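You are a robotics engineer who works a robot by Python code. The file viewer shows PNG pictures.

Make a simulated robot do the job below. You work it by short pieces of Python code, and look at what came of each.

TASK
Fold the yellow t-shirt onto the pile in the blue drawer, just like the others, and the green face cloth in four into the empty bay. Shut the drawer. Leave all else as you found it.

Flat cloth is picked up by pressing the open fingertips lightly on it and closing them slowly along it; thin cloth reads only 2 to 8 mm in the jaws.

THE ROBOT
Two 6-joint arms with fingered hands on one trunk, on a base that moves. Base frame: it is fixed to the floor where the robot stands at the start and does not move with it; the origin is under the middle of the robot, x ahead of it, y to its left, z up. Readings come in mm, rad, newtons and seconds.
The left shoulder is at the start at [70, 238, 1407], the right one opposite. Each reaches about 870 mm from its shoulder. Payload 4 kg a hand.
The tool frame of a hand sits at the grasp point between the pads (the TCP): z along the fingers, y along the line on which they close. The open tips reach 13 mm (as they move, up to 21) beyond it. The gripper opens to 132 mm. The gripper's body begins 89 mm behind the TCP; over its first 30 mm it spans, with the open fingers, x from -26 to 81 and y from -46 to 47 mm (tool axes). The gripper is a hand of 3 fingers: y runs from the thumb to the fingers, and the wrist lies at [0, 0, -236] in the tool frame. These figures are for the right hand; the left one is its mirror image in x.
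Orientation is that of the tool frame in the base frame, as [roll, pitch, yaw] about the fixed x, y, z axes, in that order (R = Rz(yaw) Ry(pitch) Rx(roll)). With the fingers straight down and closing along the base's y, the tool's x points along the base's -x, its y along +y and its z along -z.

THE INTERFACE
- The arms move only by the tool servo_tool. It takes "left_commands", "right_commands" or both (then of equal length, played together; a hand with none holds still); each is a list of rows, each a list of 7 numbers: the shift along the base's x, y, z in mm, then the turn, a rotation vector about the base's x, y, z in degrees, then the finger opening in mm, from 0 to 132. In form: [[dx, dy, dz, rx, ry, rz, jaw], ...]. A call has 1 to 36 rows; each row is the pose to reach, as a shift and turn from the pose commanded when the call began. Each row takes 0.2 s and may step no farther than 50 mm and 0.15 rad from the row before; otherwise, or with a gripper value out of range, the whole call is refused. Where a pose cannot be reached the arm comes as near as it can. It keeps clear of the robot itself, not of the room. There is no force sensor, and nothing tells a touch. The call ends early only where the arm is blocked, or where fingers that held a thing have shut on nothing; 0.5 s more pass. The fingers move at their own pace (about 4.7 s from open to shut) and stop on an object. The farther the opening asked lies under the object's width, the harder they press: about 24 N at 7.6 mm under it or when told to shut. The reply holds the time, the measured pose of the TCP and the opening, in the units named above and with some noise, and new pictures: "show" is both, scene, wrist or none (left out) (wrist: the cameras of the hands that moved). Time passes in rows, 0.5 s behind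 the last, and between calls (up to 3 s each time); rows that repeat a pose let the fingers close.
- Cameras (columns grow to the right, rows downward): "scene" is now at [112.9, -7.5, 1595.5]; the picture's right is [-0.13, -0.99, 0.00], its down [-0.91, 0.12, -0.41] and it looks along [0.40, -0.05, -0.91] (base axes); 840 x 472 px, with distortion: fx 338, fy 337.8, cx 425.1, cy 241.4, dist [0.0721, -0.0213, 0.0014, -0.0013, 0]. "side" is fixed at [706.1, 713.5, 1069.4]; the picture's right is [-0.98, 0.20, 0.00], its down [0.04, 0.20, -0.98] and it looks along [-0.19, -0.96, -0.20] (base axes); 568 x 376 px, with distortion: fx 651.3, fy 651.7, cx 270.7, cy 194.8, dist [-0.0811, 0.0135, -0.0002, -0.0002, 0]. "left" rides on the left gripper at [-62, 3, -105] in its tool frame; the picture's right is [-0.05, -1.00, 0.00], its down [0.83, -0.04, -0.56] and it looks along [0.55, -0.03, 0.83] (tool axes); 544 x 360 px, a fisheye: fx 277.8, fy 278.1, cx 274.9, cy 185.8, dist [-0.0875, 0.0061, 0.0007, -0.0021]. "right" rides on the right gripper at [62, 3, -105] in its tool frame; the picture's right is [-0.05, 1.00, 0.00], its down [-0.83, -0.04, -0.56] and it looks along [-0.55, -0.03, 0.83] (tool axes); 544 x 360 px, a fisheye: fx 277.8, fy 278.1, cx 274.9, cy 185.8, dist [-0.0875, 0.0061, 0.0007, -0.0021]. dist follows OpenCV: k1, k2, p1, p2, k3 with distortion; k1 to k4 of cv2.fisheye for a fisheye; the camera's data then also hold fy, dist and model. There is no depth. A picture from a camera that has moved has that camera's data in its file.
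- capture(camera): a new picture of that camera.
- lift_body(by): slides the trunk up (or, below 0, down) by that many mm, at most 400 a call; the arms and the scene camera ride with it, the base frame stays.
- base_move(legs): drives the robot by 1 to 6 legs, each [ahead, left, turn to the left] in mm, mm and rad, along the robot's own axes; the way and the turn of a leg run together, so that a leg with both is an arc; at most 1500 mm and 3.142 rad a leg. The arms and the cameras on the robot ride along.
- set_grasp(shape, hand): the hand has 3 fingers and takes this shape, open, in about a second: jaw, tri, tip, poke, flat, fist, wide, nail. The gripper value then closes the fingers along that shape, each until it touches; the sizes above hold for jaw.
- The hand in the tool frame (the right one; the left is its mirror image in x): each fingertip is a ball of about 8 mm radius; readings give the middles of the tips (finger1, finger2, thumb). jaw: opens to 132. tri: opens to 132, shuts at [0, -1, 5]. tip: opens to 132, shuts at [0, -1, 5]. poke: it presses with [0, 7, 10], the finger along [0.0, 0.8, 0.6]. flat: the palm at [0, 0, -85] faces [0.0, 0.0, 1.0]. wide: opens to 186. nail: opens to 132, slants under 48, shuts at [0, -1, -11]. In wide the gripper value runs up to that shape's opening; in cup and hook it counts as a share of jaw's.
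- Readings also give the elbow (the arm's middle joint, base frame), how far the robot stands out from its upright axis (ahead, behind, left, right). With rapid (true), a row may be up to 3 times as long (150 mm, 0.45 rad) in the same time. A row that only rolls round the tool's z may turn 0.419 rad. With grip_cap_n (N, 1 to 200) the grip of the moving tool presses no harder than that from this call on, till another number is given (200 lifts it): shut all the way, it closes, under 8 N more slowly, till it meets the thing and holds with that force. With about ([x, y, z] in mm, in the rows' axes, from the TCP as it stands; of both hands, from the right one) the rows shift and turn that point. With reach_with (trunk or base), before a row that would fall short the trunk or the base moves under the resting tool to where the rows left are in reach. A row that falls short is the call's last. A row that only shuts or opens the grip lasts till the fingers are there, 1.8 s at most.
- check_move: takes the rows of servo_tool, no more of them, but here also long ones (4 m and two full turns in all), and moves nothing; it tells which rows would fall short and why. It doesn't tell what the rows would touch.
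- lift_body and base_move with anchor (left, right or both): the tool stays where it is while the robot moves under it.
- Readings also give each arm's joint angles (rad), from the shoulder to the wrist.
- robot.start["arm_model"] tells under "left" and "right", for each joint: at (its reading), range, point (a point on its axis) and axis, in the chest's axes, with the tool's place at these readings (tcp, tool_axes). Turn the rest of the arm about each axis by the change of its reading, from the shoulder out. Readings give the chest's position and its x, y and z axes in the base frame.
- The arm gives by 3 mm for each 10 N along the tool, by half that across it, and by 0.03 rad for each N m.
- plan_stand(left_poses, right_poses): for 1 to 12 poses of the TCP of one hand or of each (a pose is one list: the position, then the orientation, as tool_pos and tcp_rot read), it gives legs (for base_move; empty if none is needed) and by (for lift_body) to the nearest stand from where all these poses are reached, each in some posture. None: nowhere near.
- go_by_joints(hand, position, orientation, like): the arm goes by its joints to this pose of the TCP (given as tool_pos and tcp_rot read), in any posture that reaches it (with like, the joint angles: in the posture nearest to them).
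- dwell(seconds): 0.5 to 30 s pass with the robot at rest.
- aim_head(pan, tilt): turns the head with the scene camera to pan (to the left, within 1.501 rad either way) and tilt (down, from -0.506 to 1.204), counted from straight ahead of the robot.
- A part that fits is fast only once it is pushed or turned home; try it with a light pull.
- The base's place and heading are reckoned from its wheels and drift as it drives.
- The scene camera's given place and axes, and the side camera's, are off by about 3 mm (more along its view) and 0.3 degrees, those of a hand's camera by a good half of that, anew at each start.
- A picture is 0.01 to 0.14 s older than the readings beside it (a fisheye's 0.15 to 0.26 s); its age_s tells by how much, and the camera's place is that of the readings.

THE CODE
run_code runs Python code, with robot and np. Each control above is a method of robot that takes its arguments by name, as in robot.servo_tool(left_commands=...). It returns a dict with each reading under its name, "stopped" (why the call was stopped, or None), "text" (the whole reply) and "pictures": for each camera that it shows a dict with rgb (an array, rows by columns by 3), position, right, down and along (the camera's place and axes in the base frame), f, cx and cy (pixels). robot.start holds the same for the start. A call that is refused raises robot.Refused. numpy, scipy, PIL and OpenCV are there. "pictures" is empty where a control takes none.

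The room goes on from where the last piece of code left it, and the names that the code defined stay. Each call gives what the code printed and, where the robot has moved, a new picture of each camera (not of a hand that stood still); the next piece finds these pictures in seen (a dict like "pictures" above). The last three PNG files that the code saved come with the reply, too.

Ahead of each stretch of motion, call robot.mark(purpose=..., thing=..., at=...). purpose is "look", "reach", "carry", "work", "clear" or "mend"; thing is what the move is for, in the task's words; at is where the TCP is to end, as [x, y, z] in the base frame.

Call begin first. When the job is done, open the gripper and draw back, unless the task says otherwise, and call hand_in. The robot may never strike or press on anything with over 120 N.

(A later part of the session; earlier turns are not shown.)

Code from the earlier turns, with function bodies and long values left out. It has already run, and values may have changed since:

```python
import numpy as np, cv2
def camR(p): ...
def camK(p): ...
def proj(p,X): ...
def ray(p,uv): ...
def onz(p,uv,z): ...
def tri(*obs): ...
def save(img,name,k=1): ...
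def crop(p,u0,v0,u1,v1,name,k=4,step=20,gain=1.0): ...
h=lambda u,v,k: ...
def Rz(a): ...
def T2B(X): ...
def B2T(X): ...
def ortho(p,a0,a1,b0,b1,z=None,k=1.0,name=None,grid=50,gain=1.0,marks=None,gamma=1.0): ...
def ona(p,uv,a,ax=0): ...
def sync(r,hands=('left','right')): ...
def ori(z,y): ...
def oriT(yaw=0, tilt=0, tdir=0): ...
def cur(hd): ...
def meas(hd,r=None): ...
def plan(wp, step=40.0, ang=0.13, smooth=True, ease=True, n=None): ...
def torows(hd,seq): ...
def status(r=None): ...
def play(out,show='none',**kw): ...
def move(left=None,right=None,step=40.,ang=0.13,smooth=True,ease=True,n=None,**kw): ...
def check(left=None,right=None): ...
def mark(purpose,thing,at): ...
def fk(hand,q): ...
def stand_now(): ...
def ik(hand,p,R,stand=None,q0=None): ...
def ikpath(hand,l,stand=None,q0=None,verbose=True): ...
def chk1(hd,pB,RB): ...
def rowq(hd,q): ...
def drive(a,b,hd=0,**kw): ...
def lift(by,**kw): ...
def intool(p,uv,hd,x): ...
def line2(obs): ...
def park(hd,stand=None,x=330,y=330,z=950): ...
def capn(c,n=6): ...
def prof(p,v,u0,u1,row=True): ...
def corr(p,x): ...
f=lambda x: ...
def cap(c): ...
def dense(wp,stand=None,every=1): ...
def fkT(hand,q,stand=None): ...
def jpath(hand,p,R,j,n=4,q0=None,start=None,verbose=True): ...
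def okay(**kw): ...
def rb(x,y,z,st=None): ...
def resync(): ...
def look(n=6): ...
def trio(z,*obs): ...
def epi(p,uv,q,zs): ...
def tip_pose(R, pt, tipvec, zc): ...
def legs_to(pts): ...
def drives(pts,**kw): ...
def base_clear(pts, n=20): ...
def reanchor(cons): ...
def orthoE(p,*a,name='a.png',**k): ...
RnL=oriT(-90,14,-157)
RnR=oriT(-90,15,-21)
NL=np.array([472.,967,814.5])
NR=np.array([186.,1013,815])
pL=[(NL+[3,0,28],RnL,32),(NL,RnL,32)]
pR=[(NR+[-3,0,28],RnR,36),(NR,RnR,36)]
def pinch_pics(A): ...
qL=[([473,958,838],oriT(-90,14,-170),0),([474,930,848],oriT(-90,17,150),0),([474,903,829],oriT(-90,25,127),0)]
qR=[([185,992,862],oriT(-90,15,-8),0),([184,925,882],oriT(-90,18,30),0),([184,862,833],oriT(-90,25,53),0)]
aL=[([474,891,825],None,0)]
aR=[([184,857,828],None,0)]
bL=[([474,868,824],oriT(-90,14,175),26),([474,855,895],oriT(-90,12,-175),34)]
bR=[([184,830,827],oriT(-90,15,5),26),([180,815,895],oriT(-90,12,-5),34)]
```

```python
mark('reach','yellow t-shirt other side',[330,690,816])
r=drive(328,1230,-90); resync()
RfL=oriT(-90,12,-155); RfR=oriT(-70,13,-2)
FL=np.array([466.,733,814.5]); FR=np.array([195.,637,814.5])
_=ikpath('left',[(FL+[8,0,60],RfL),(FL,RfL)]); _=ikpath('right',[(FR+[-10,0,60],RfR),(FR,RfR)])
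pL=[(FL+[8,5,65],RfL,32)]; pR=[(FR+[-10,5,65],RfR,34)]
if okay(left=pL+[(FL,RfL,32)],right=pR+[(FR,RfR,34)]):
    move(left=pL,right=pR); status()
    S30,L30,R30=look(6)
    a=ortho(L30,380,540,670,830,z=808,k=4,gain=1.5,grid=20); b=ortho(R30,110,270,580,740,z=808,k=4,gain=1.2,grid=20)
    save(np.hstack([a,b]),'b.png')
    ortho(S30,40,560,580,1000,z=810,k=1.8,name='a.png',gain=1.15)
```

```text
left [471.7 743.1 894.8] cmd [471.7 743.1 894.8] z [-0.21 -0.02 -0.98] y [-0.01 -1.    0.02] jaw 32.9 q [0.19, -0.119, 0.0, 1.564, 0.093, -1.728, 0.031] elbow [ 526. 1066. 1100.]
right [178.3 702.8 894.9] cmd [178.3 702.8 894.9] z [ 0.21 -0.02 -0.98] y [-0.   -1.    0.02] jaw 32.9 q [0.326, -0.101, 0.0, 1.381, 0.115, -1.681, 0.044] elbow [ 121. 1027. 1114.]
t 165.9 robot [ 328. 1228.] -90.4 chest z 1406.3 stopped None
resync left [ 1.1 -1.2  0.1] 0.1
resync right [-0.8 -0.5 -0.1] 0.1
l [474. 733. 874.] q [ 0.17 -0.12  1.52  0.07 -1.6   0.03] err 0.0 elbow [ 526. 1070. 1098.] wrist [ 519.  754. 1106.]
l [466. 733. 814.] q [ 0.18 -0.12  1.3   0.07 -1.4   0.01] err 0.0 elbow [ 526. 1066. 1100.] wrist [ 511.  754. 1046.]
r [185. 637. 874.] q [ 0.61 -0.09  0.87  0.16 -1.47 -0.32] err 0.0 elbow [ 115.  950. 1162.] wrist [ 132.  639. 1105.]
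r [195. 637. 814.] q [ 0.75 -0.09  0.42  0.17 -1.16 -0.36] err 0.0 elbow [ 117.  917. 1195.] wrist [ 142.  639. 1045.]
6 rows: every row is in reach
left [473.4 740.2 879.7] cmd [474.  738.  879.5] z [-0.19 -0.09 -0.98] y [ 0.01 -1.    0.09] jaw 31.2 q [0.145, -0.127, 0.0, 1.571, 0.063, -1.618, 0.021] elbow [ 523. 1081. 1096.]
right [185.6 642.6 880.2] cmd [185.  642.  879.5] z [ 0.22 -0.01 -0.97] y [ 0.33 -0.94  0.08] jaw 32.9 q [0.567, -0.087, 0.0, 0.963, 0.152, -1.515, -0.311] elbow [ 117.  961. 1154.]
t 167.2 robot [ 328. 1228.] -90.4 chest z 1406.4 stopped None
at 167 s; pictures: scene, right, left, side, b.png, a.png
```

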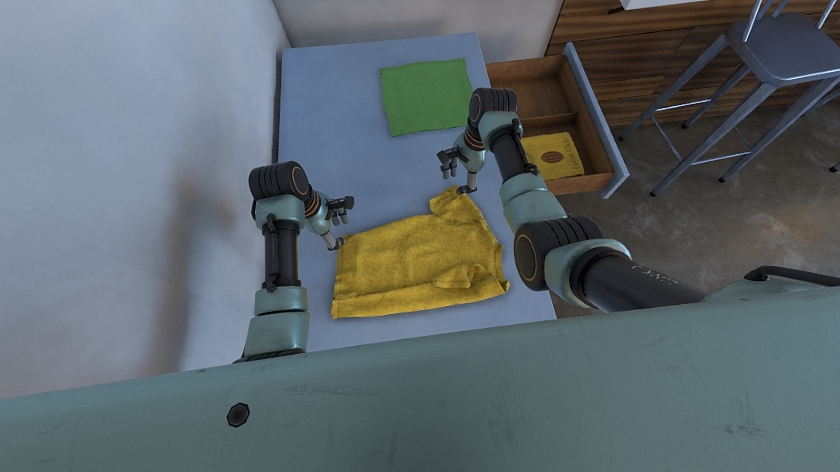

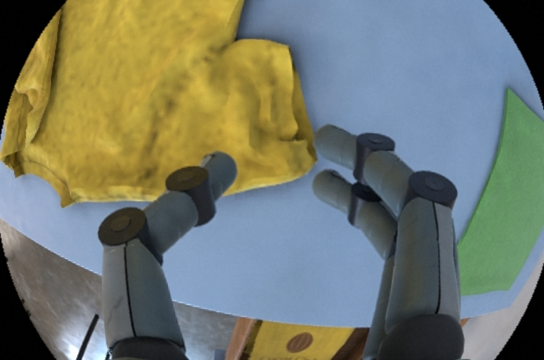

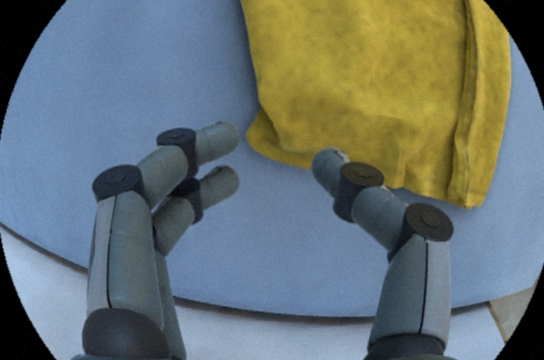

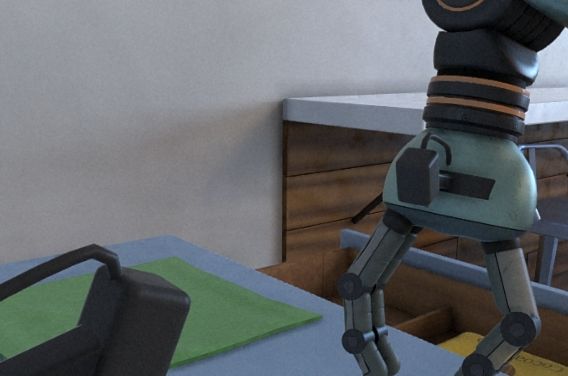

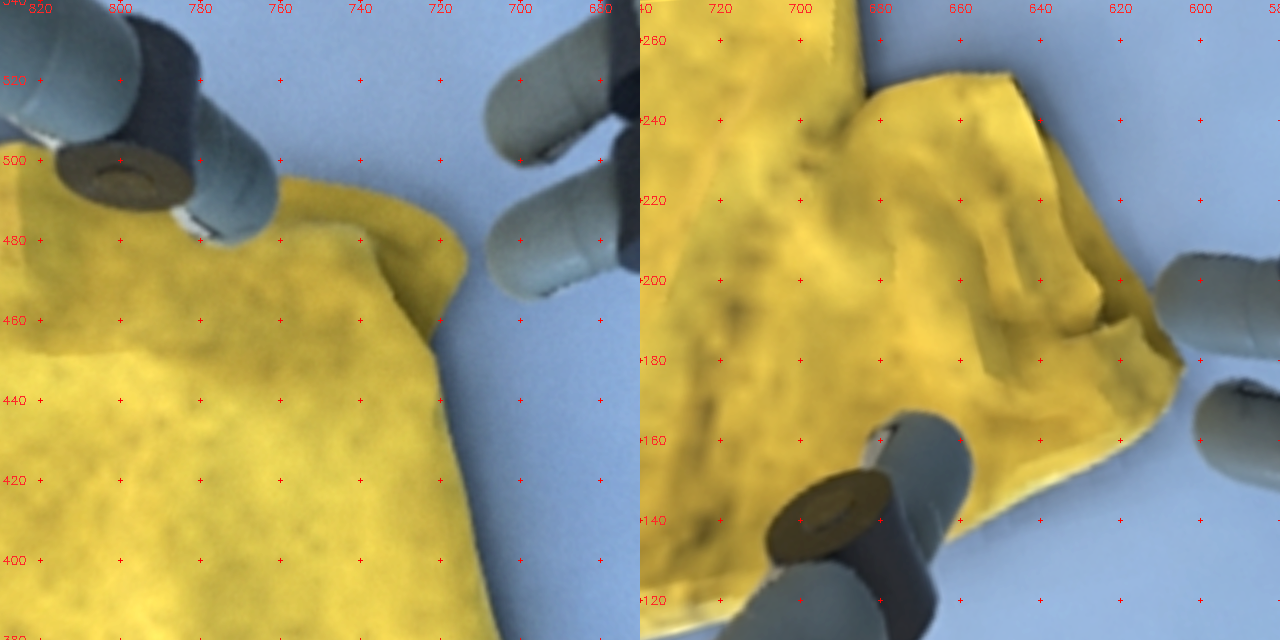

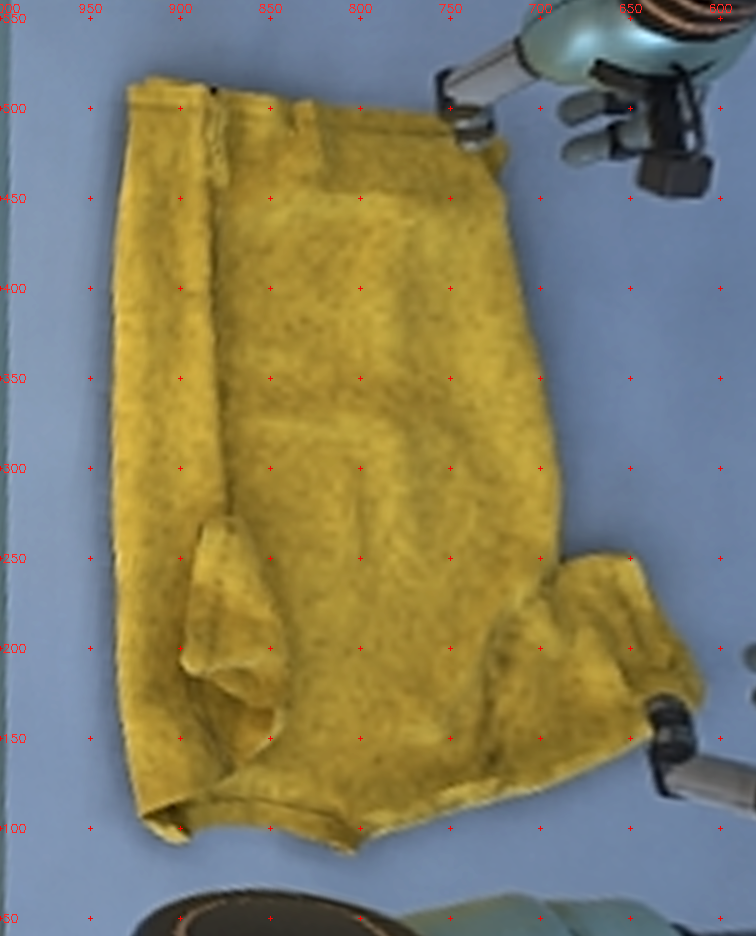

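```python
RfL=oriT(-90,12.5,-158); RfR=oriT(-66,13,4)
FL=np.array([458.,730,814.3]); FR=np.array([192.,628,814.3])
pL=[(FL+[3,0,26],RfL,36),(FL,RfL,36)]; pR=[(FR+[-3,0,26],RfR,36),(FR,RfR,36)]
if okay(left=pL,right=pR):
    move(left=pL,right=pR,step=[26,13]); status()
    A=np.hstack([cap('left')['rgb'],cap('right')['rgb']])
    r=move(left=[(None,None,0)],right=[(None,None,0)],n=1); print(r['left_fingertips'],r['right_fingertips']); status()
    pinch_pics(A)
    ortho(capn('scene',4),40,560,580,1000,z=810,k=1.8,name='b.png',gain=1.15)
```

```text
2 rows: right hand would fall short: row 2 (row 2: the arm is stretched; short by 9.0 mm and 0.0 rad; the last pose is in reach with the trunk moved by -150.0 mm; with reach_with the robot looks for a place from which the rows are in reach)
at 167 s; pictures: scene, side
```

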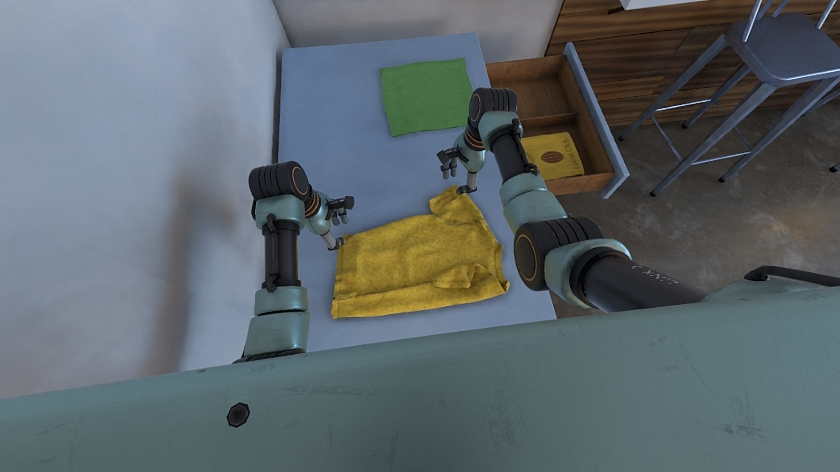

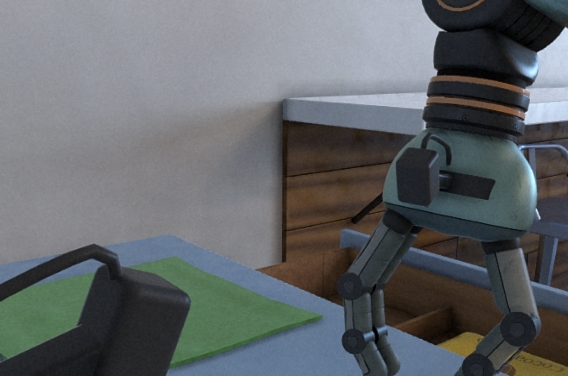

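```python
r=lift(-35)
pL=[(FL+[2,1,14],RfL,36),(FL,RfL,36)]; pR=[(FR+[-2,2,14],RfR,36),(FR,RfR,36)]
if okay(left=pL,right=pR):
    move(left=pL,right=pR,step=[16,12]); status()
    A=np.hstack([cap('left')['rgb'],cap('right')['rgb']])
    r=move(left=[(None,None,0)],right=[(None,None,0)],n=1); print(r['left_fingertips'],r['right_fingertips']); status()
    pinch_pics(A)
    ortho(capn('scene',4),40,560,580,1000,z=810,k=1.8,name='b.png',gain=1.15)
```

```text
left [473.5 740.1 845. ] cmd [473.5 740.1 845. ] z [-0.19 -0.09 -0.98] y [ 0.01 -1.    0.09] jaw 31.2 q [0.145, -0.127, 0.0, 1.571, 0.063, -1.618, 0.021] elbow [ 523. 1081. 1062.]
right [186.2 642.6 845.4] cmd [186.2 642.6 845.4] z [ 0.23 -0.01 -0.97] y [ 0.33 -0.94  0.08] jaw 32.9 q [0.569, -0.087, 0.0, 0.963, 0.152, -1.513, -0.309] elbow [ 117.  961. 1119.]
t 168.3 robot [ 328. 1228.] -90.4 chest z 1371.4 stopped None
1 rows: every row is in reach
left [458.1 730.  818.6] cmd [458.  730.  814.3] z [-0.2  -0.08 -0.98] y [ 0.01 -1.    0.08] jaw 36.1 q [0.195, -0.143, 0.0, 1.415, 0.061, -1.527, 0.024] elbow [ 518. 1065. 1067.]
right [191.2 627.9 817.7] cmd [192.  628.  814.3] z [ 0.22  0.02 -0.97] y [ 0.4  -0.91  0.08] jaw 35.2 q [0.731, -0.087, 0.0, 0.593, 0.164, -1.332, -0.407] elbow [ 116.  923. 1154.]
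t 169.6 robot [ 328. 1228.] -90.4 chest z 1371.7 stopped None
[[-12.3, 2.8, 5.7], [11.9, 2.6, 6.4], [-0.8, -9.2, 3.2]] [[11.1, 4.6, 5.8], [-12.0, 4.8, 5.1], [-0.6, -7.0, 3.8]]
left [458.1 728.2 818. ] cmd [458.  730.  814.3] z [-0.2  -0.09 -0.98] y [ 0.01 -1.    0.09] jaw 0.0 q [0.192, -0.143, 0.0, 1.419, 0.063, -1.52, 0.024] elbow [ 519. 1066. 1066.]
right [192.5 625.5 817.3] cmd [192.  628.  814.3] z [ 0.23  0.01 -0.97] y [ 0.4  -0.91  0.09] jaw 0.0 q [0.728, -0.087, 0.0, 0.599, 0.168, -1.326, -0.408] elbow [ 116.  924. 1153.]
t 171.8 robot [ 328. 1228.] -90.4 chest z 1371.4 stopped None
at 172 s; pictures: scene, right, left, side, a.png, b.png
```

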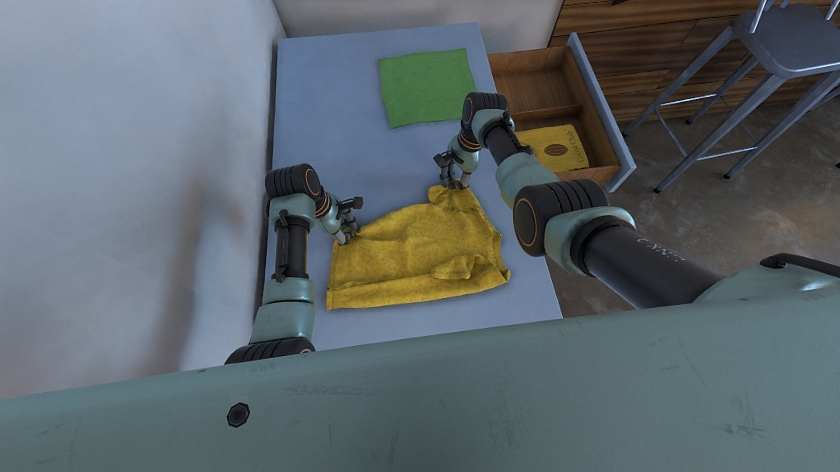

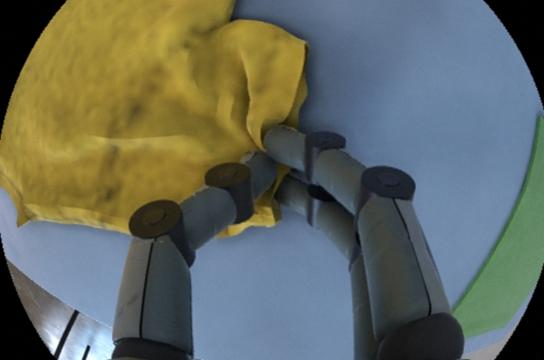

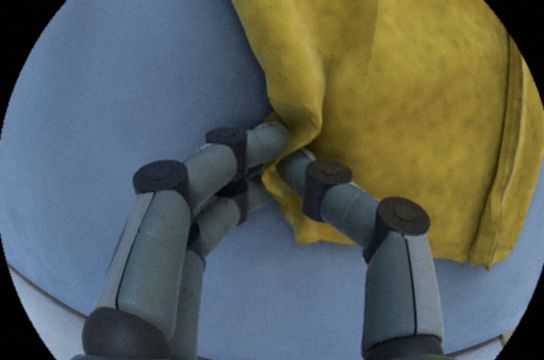

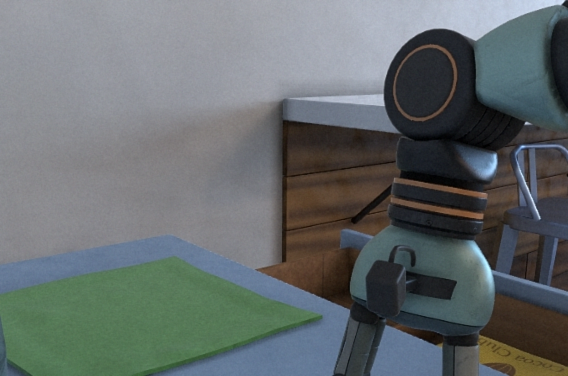

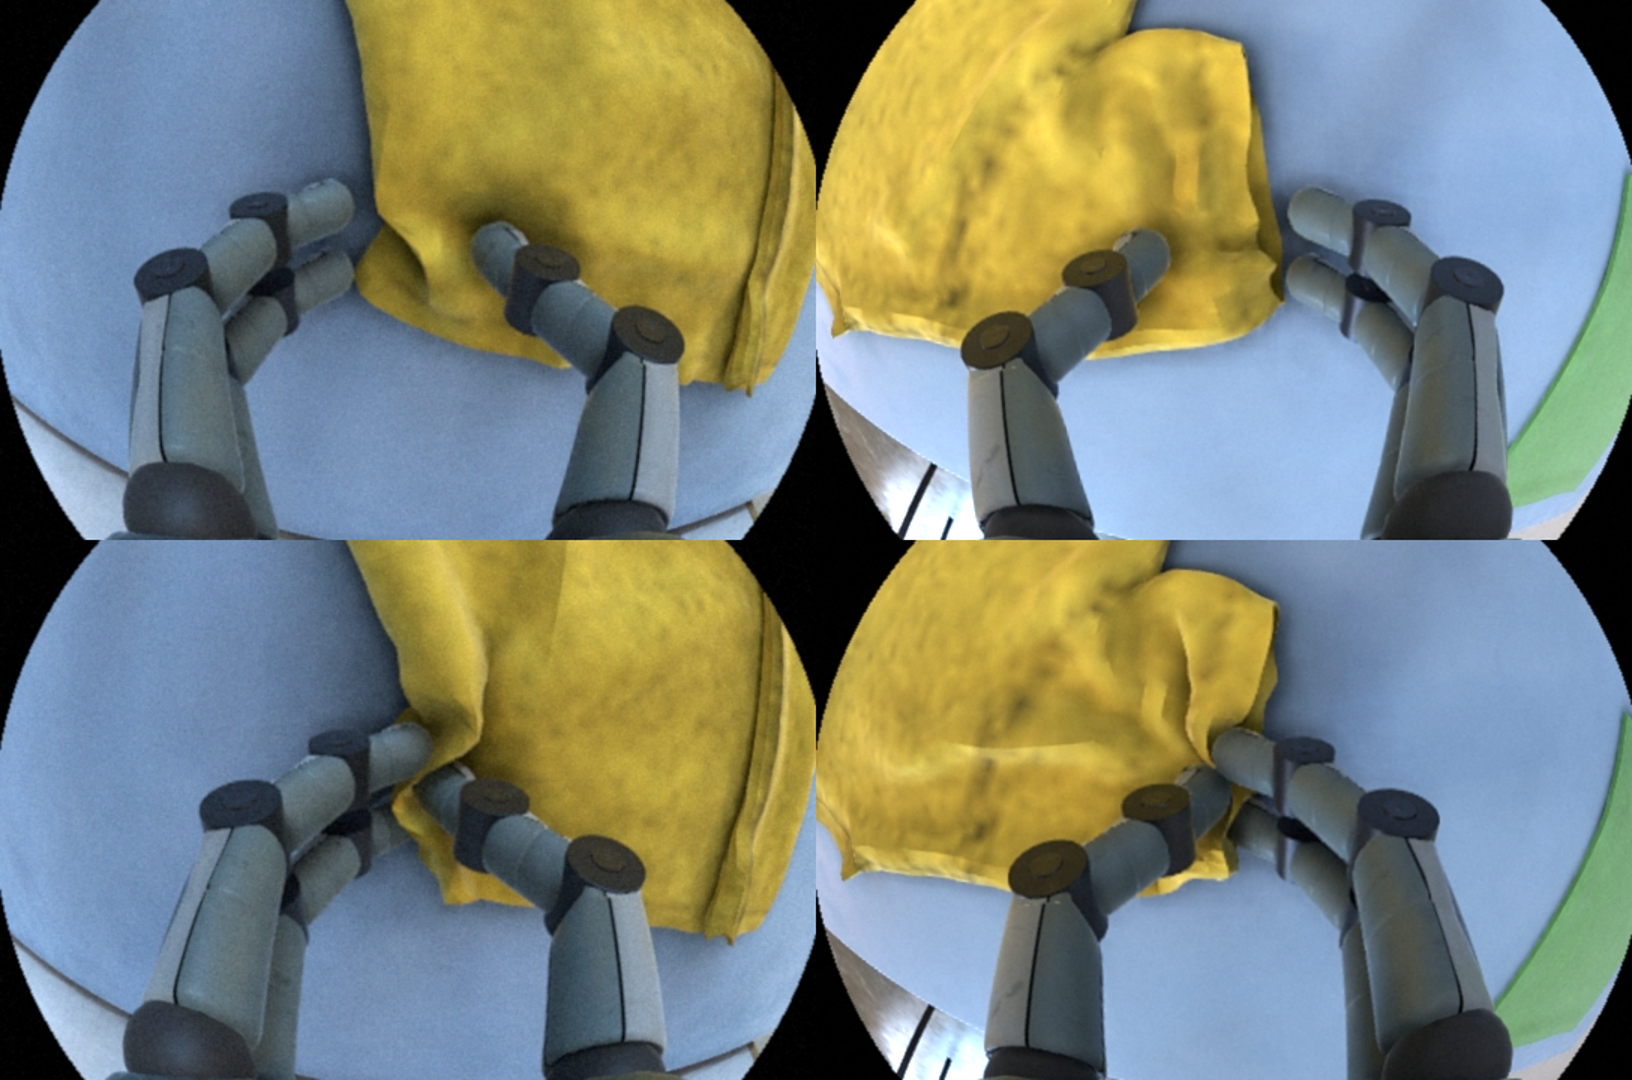

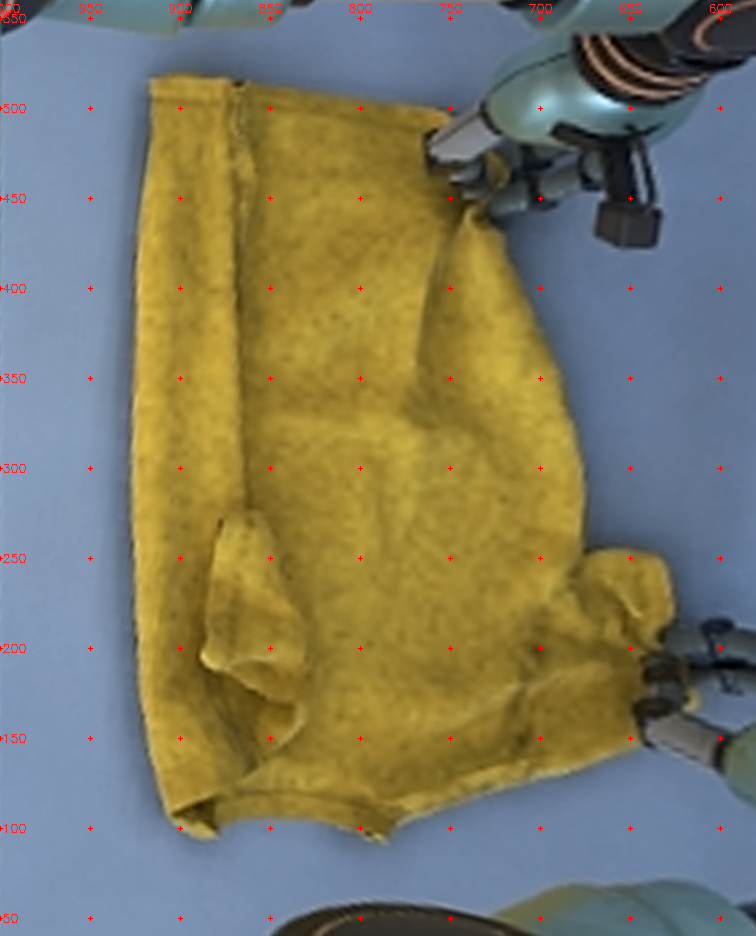

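```python
qL=[([459,737,840],oriT(-90,15,-155),0),([461,764,852],oriT(-90,22,-135),0),([462,792,829],oriT(-90,31,-122),0)]
qR=[([190,655,880],oriT(-72,15,-10),0),([186,760,915],oriT(-90,22,-42),0),([184,862,844],oriT(-104,32,-55),0)]
_=ikpath('left',qL); _=ikpath('right',qR)
if okay(left=qL,right=qR):
    mark('work','yellow t-shirt second side fold',qR[-1][0])
    r=move(left=qL,right=qR,step=24); status(); print(r['left_fingertips'],r['right_fingertips'])
    S31,L31,R31=look(6)
    ortho(S31,40,560,640,1000,z=812,k=2,name='a.png',gain=1.15)
    save(np.clip(1.3*np.hstack([L31['rgb'],R31['rgb']]),0,255),'b.png',1.7)
```

```text
l [459 737 840] q [ 0.15 -0.13  1.53  0.11 -1.57  0.03] err 0.0 elbow [ 522. 1080. 1062.] wrist [ 514.  763. 1068.]
l [461 764 852] q [-0.05 -0.14  1.77  0.14 -1.45 -0.02] err 0.0 elbow [ 521. 1143. 1053.] wrist [ 524.  827. 1071.]
l [462 792 829] q [-0.27 -0.14  1.85  0.19 -1.14 -0.1 ] err 0.0 elbow [ 521. 1211. 1058.] wrist [ 527.  895. 1032.]
r [190 655 880] q [ 0.49 -0.09  1.18  0.17 -1.62 -0.27] err 0.0 elbow [ 118.  982. 1105.] wrist [ 130.  666. 1108.]
r [186 760 915] q [ 0.01 -0.14  1.91  0.15 -1.67  0.01] err 0.0 elbow [ 133. 1126. 1055.] wrist [ 120.  819. 1134.]
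r [184 862 844] q [-0.48 -0.12  2.05  0.27 -1.14  0.1 ] err 0.0 elbow [ 129. 1280. 1076.] wrist [ 112.  965. 1044.]
9 rows: every row is in reach
left [461.7 791.9 829.2] cmd [462. 792. 829.] z [-0.28 -0.44 -0.86] y [ 0.06 -0.9   0.44] jaw 0.0 q [-0.269, -0.14, 0.0, 1.855, 0.19, -1.141, -0.106] elbow [ 520. 1212. 1058.]
right [184.  862.3 843.8] cmd [184. 862. 844.] z [ 0.3  -0.43 -0.85] y [-0.29 -0.89  0.35] jaw 0.0 q [-0.487, -0.122, 0.0, 2.054, 0.264, -1.136, 0.094] elbow [ 128. 1280. 1077.]
t 175.2 robot [ 328. 1228.] -90.4 chest z 1371.4 stopped None
[[-13.1, 2.1, 4.5], [11.9, 2.6, 6.4], [0.0, -7.6, 2.4]] [[12.0, 3.2, 6.2], [-11.8, 4.3, 6.5], [-0.3, -7.5, 5.6]]
at 175 s; pictures: scene, right, left, side, a.png, b.png
```

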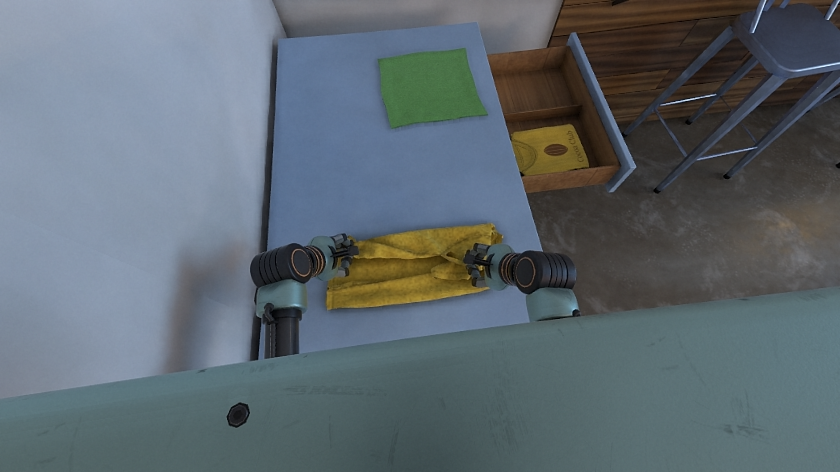

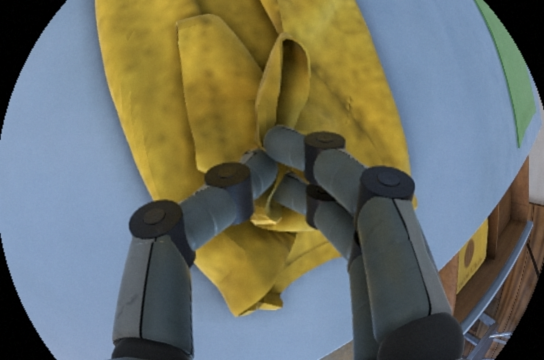

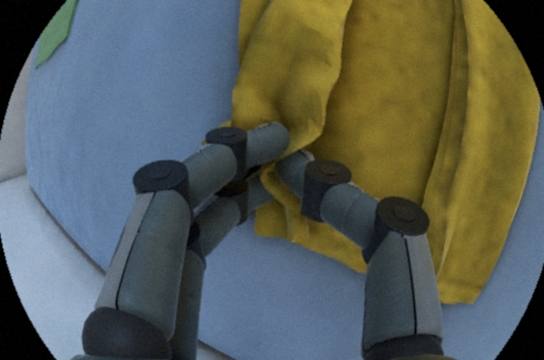

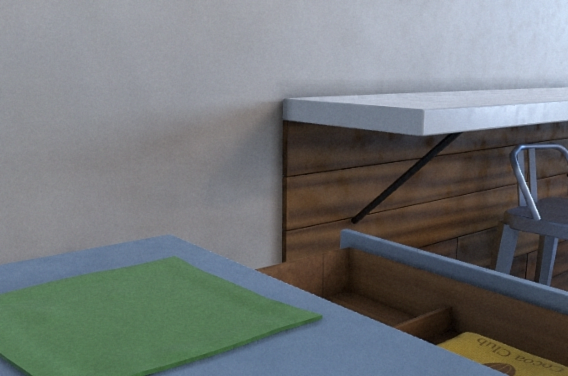

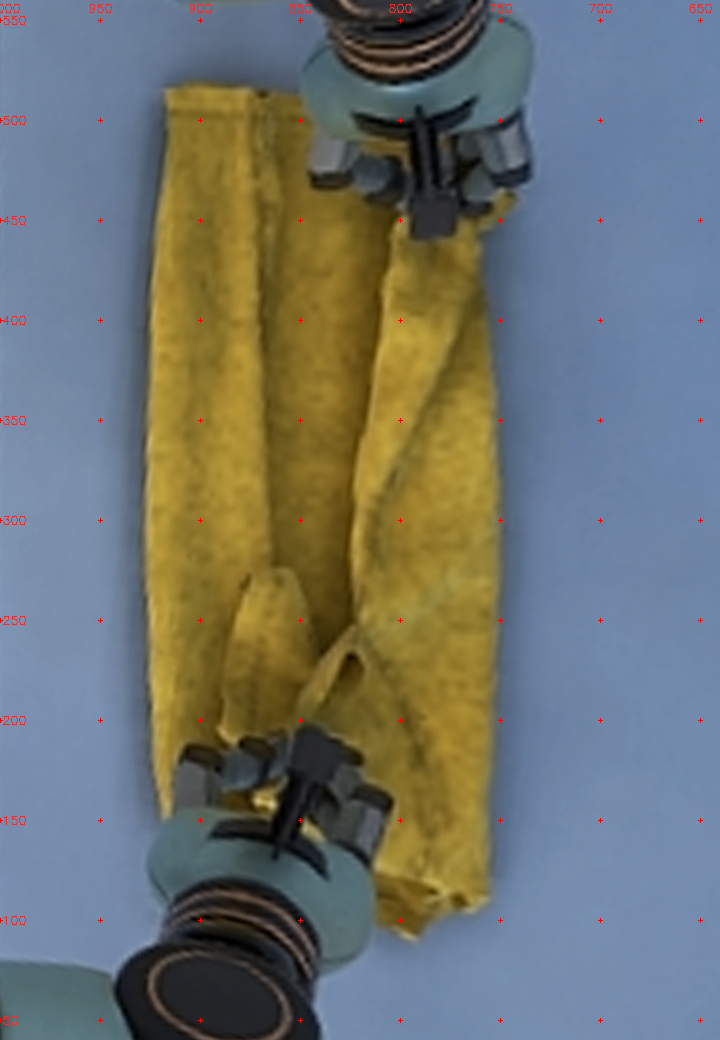

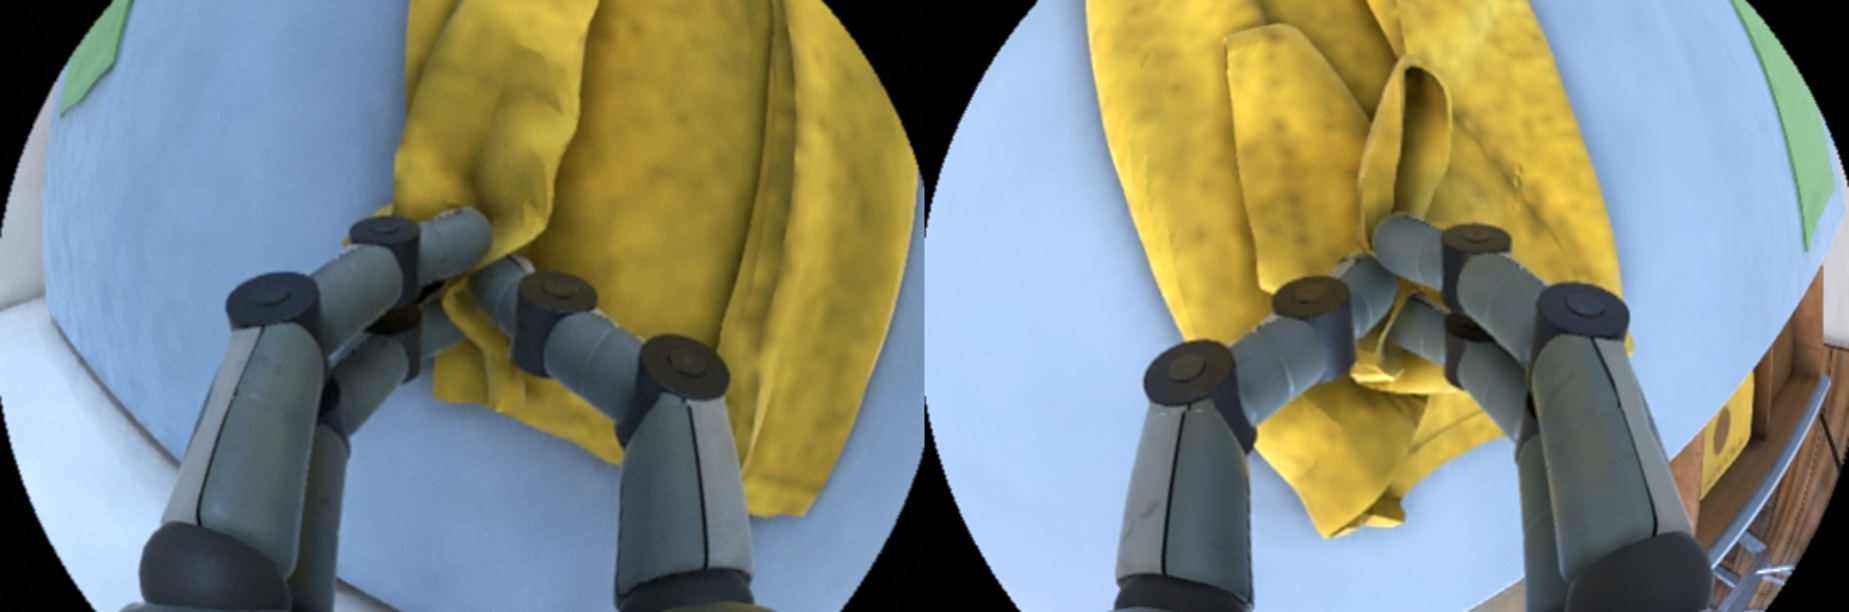

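```python
L31=capn('left',12); S31=capn('scene',12)
crop(L31,170,40,400,290,'a.png',4.5,20,1.7)
crop(S31,310,215,400,315,'b.png',10,10,1.3)
print(trio(812,(S31,(458,743)),(L31,B2T(onz(L31,[(202,141)],812))[0][:2])))
```

```text
(array([454.4, 752.7, 832.1]), [0.3, 0.3])
at 175 s; pictures: a.png, b.png
```

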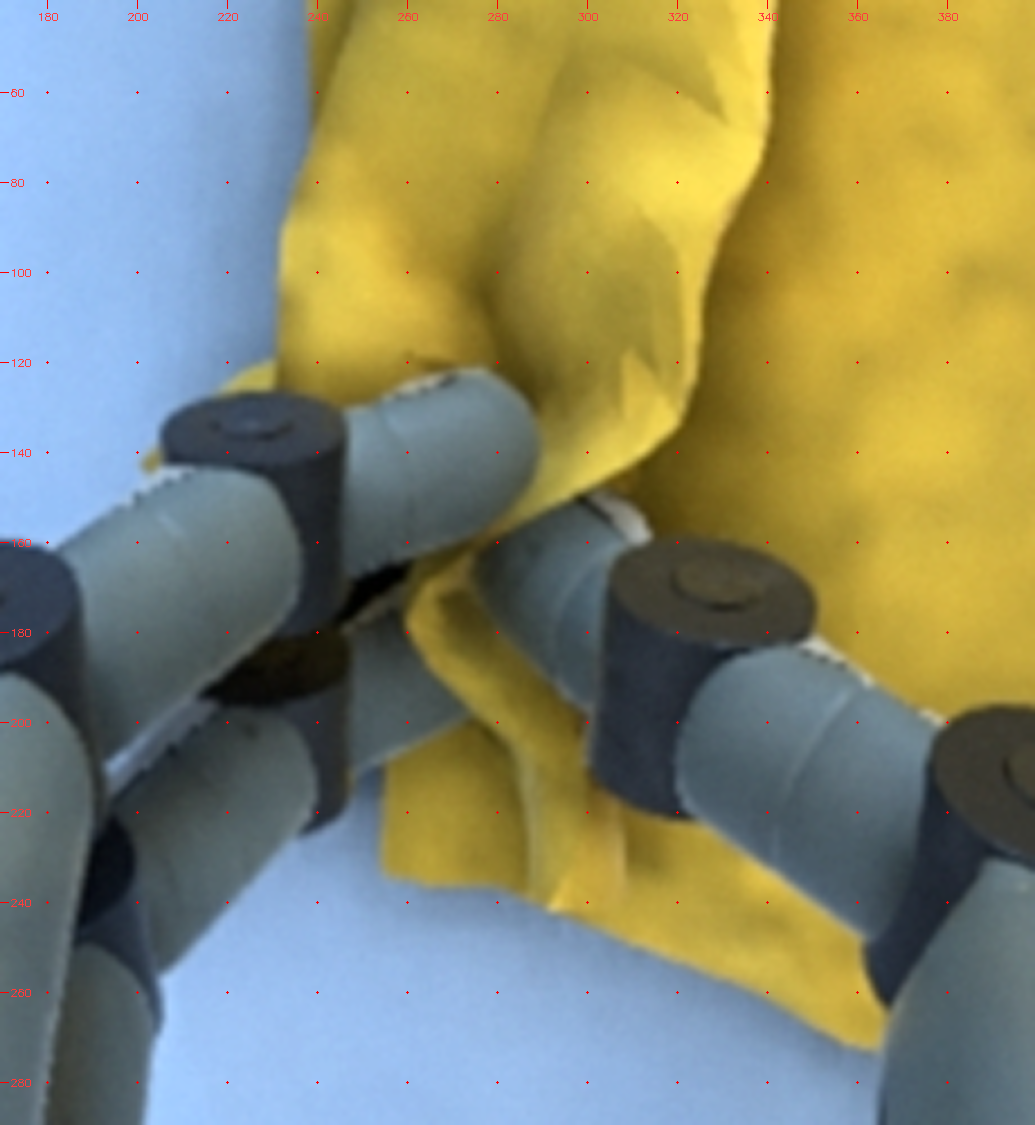

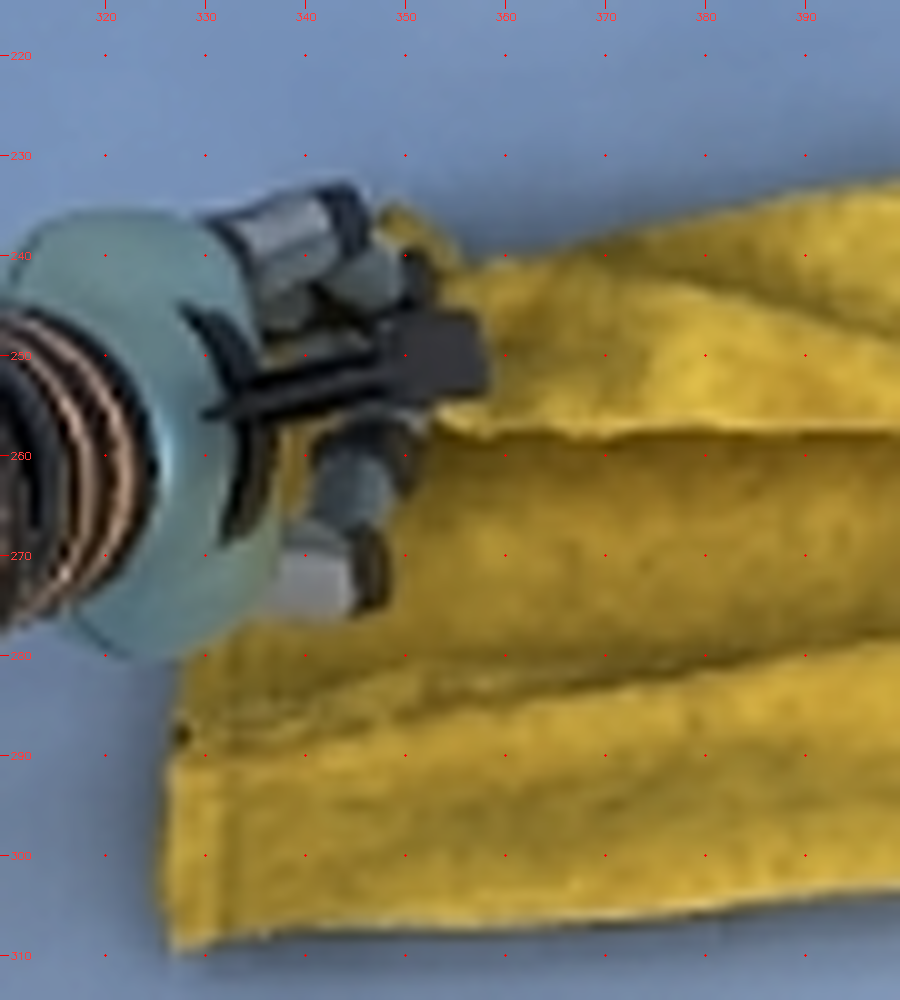

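```python
aL=[([462,800,825],None,0)]; aR=[([184,866,838],None,0)]
bL=[([462,826,829],oriT(-90,19,-165),26),([470,835,905],oriT(-90,19,-160),40)]
bR=[([182,892,843],oriT(-95,21,-15),26),([172,895,915],oriT(-90,22,-25),40)]
if okay(left=aL+bL,right=aR+bR):
    move(left=aL,right=aR,step=8)
    mark('clear','yellow t-shirt second side fold',bR[-1][0])
    move(left=[(None,None,22)],right=[(None,None,22)],n=1)
    move(left=bL,right=bR,step=[12,28]); status()
    S32,L32,R32=look(6)
    ortho(S32,40,560,640,1000,z=812,k=2,name='a.png',gain=1.15)
    a=ortho(L32,330,560,700,960,z=814,k=3,gain=1.5,grid=20); b=ortho(R32,60,290,700,960,z=816,k=3,gain=1.2,grid=20)
    save(np.hstack([a,b]),'b.png')
```

```text
7 rows: every row is in reach
left [469.6 835.5 904.7] cmd [470. 835. 905.] z [-0.31 -0.11 -0.94] y [ 0.02 -0.99  0.11] jaw 39.8 q [-0.136, -0.099, 0.0, 2.049, 0.223, -1.798, 0.052] elbow [ 533. 1170. 1052.]
right [171.9 894.9 914.6] cmd [172. 895. 915.] z [ 0.34 -0.16 -0.93] y [-0.02 -0.99  0.16] jaw 39.0 q [-0.356, -0.023, 0.0, 2.255, 0.332, -1.726, 0.061] elbow [  97. 1242. 1061.]
t 179.2 robot [ 328. 1228.] -90.4 chest z 1371.4 stopped None
at 179 s; pictures: scene, right, left, side, a.png, b.png
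```

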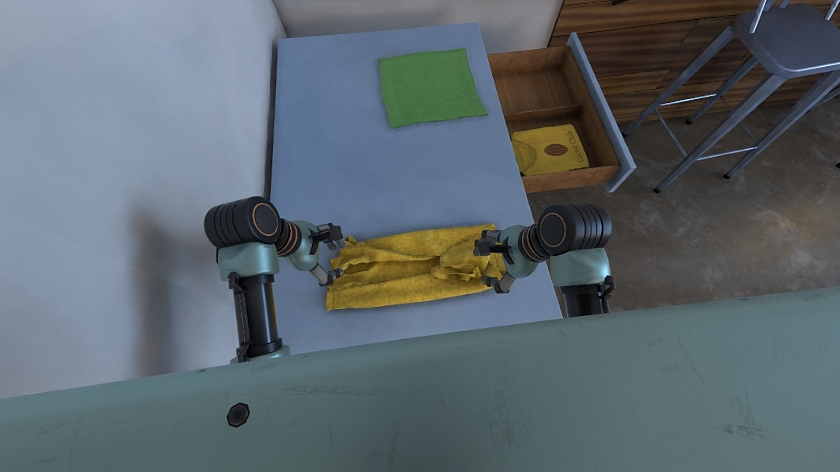

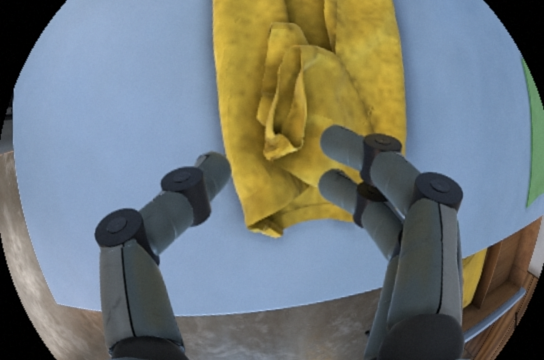

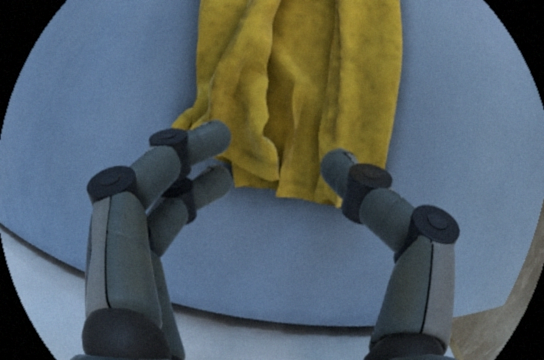

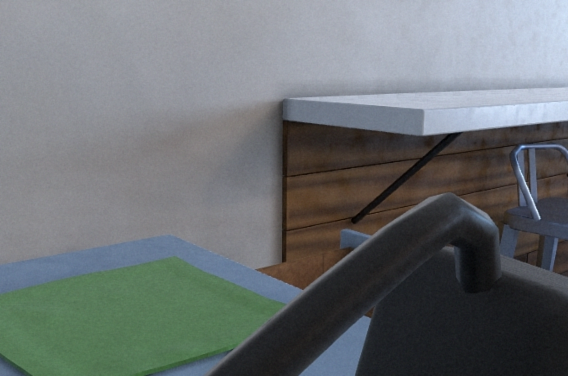

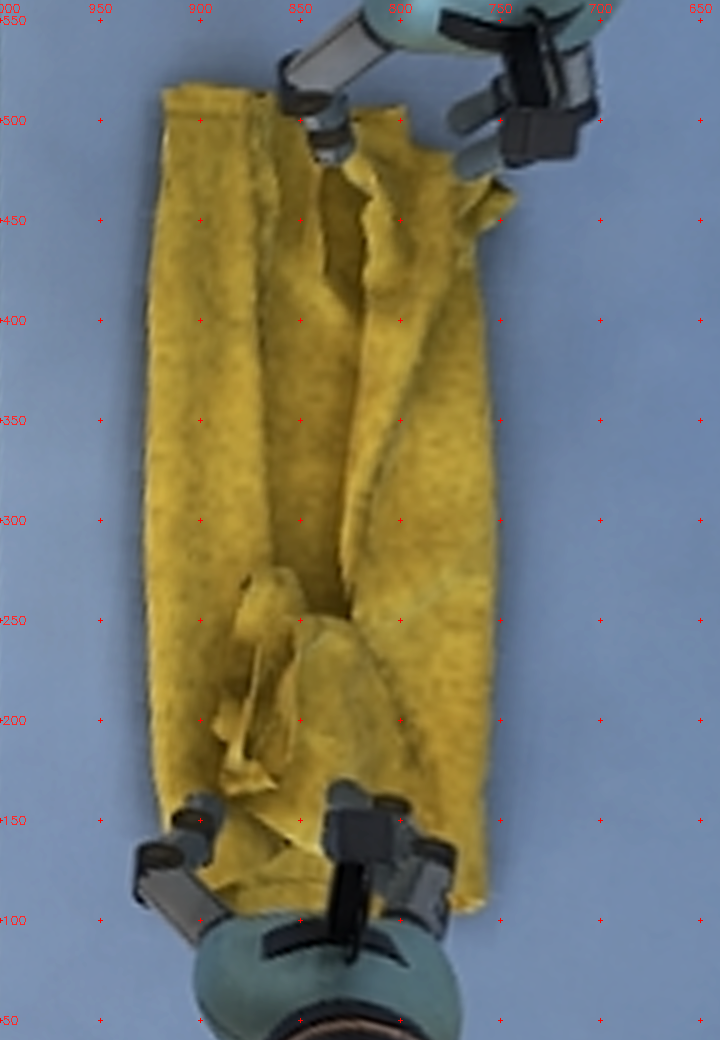

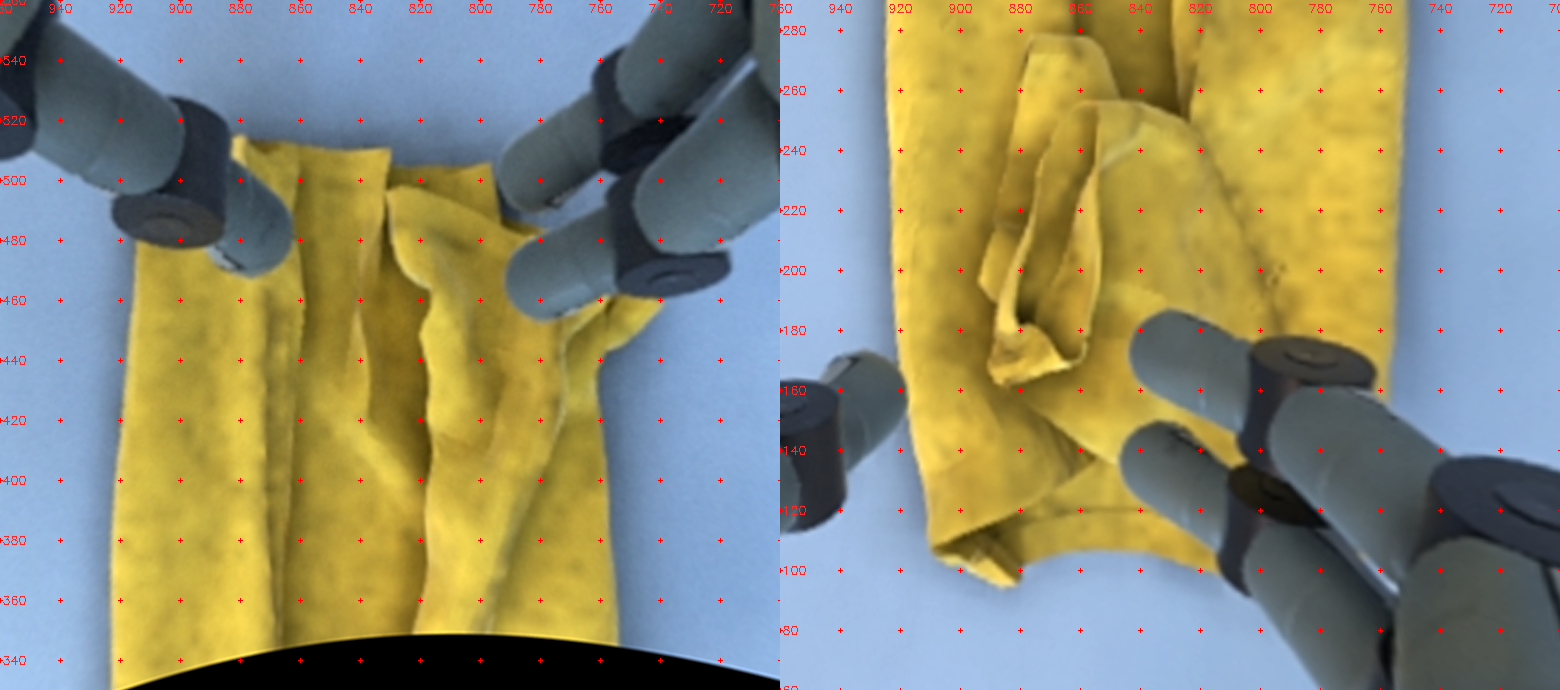

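```python
L32=capn('left',12); S32=capn('scene',12)
crop(L32,150,0,420,230,'a.png',5,20,1.7)
print('tip',trio(814,(S32,(459,742)),(L32,(458,740))))
print('ridge',trio(814,(S32,(460,817)),(L32,(461,816))))
print('sleeve',trio(814,(S32,(165,889)),(R32,(163,888))))
print(B2T(L32['position']),B2T(S32['position']))
crop(S32,315,220,400,315,'b.png',10,10,1.3)
```

```text
tip (array([455.9, 751.3, 834.6]), [1.1, 1.1])
ridge (array([460.9, 815.8, 811.3]), [0.4, 0.4])
sleeve (array([163.5, 887.9, 811.2]), [0.9, 0.9])
[ 443.62195335  843.60150532 1022.6       ] [ 321.10858757 1114.07858736 1559.1846457 ]
at 179 s; pictures: a.png, b.png
```

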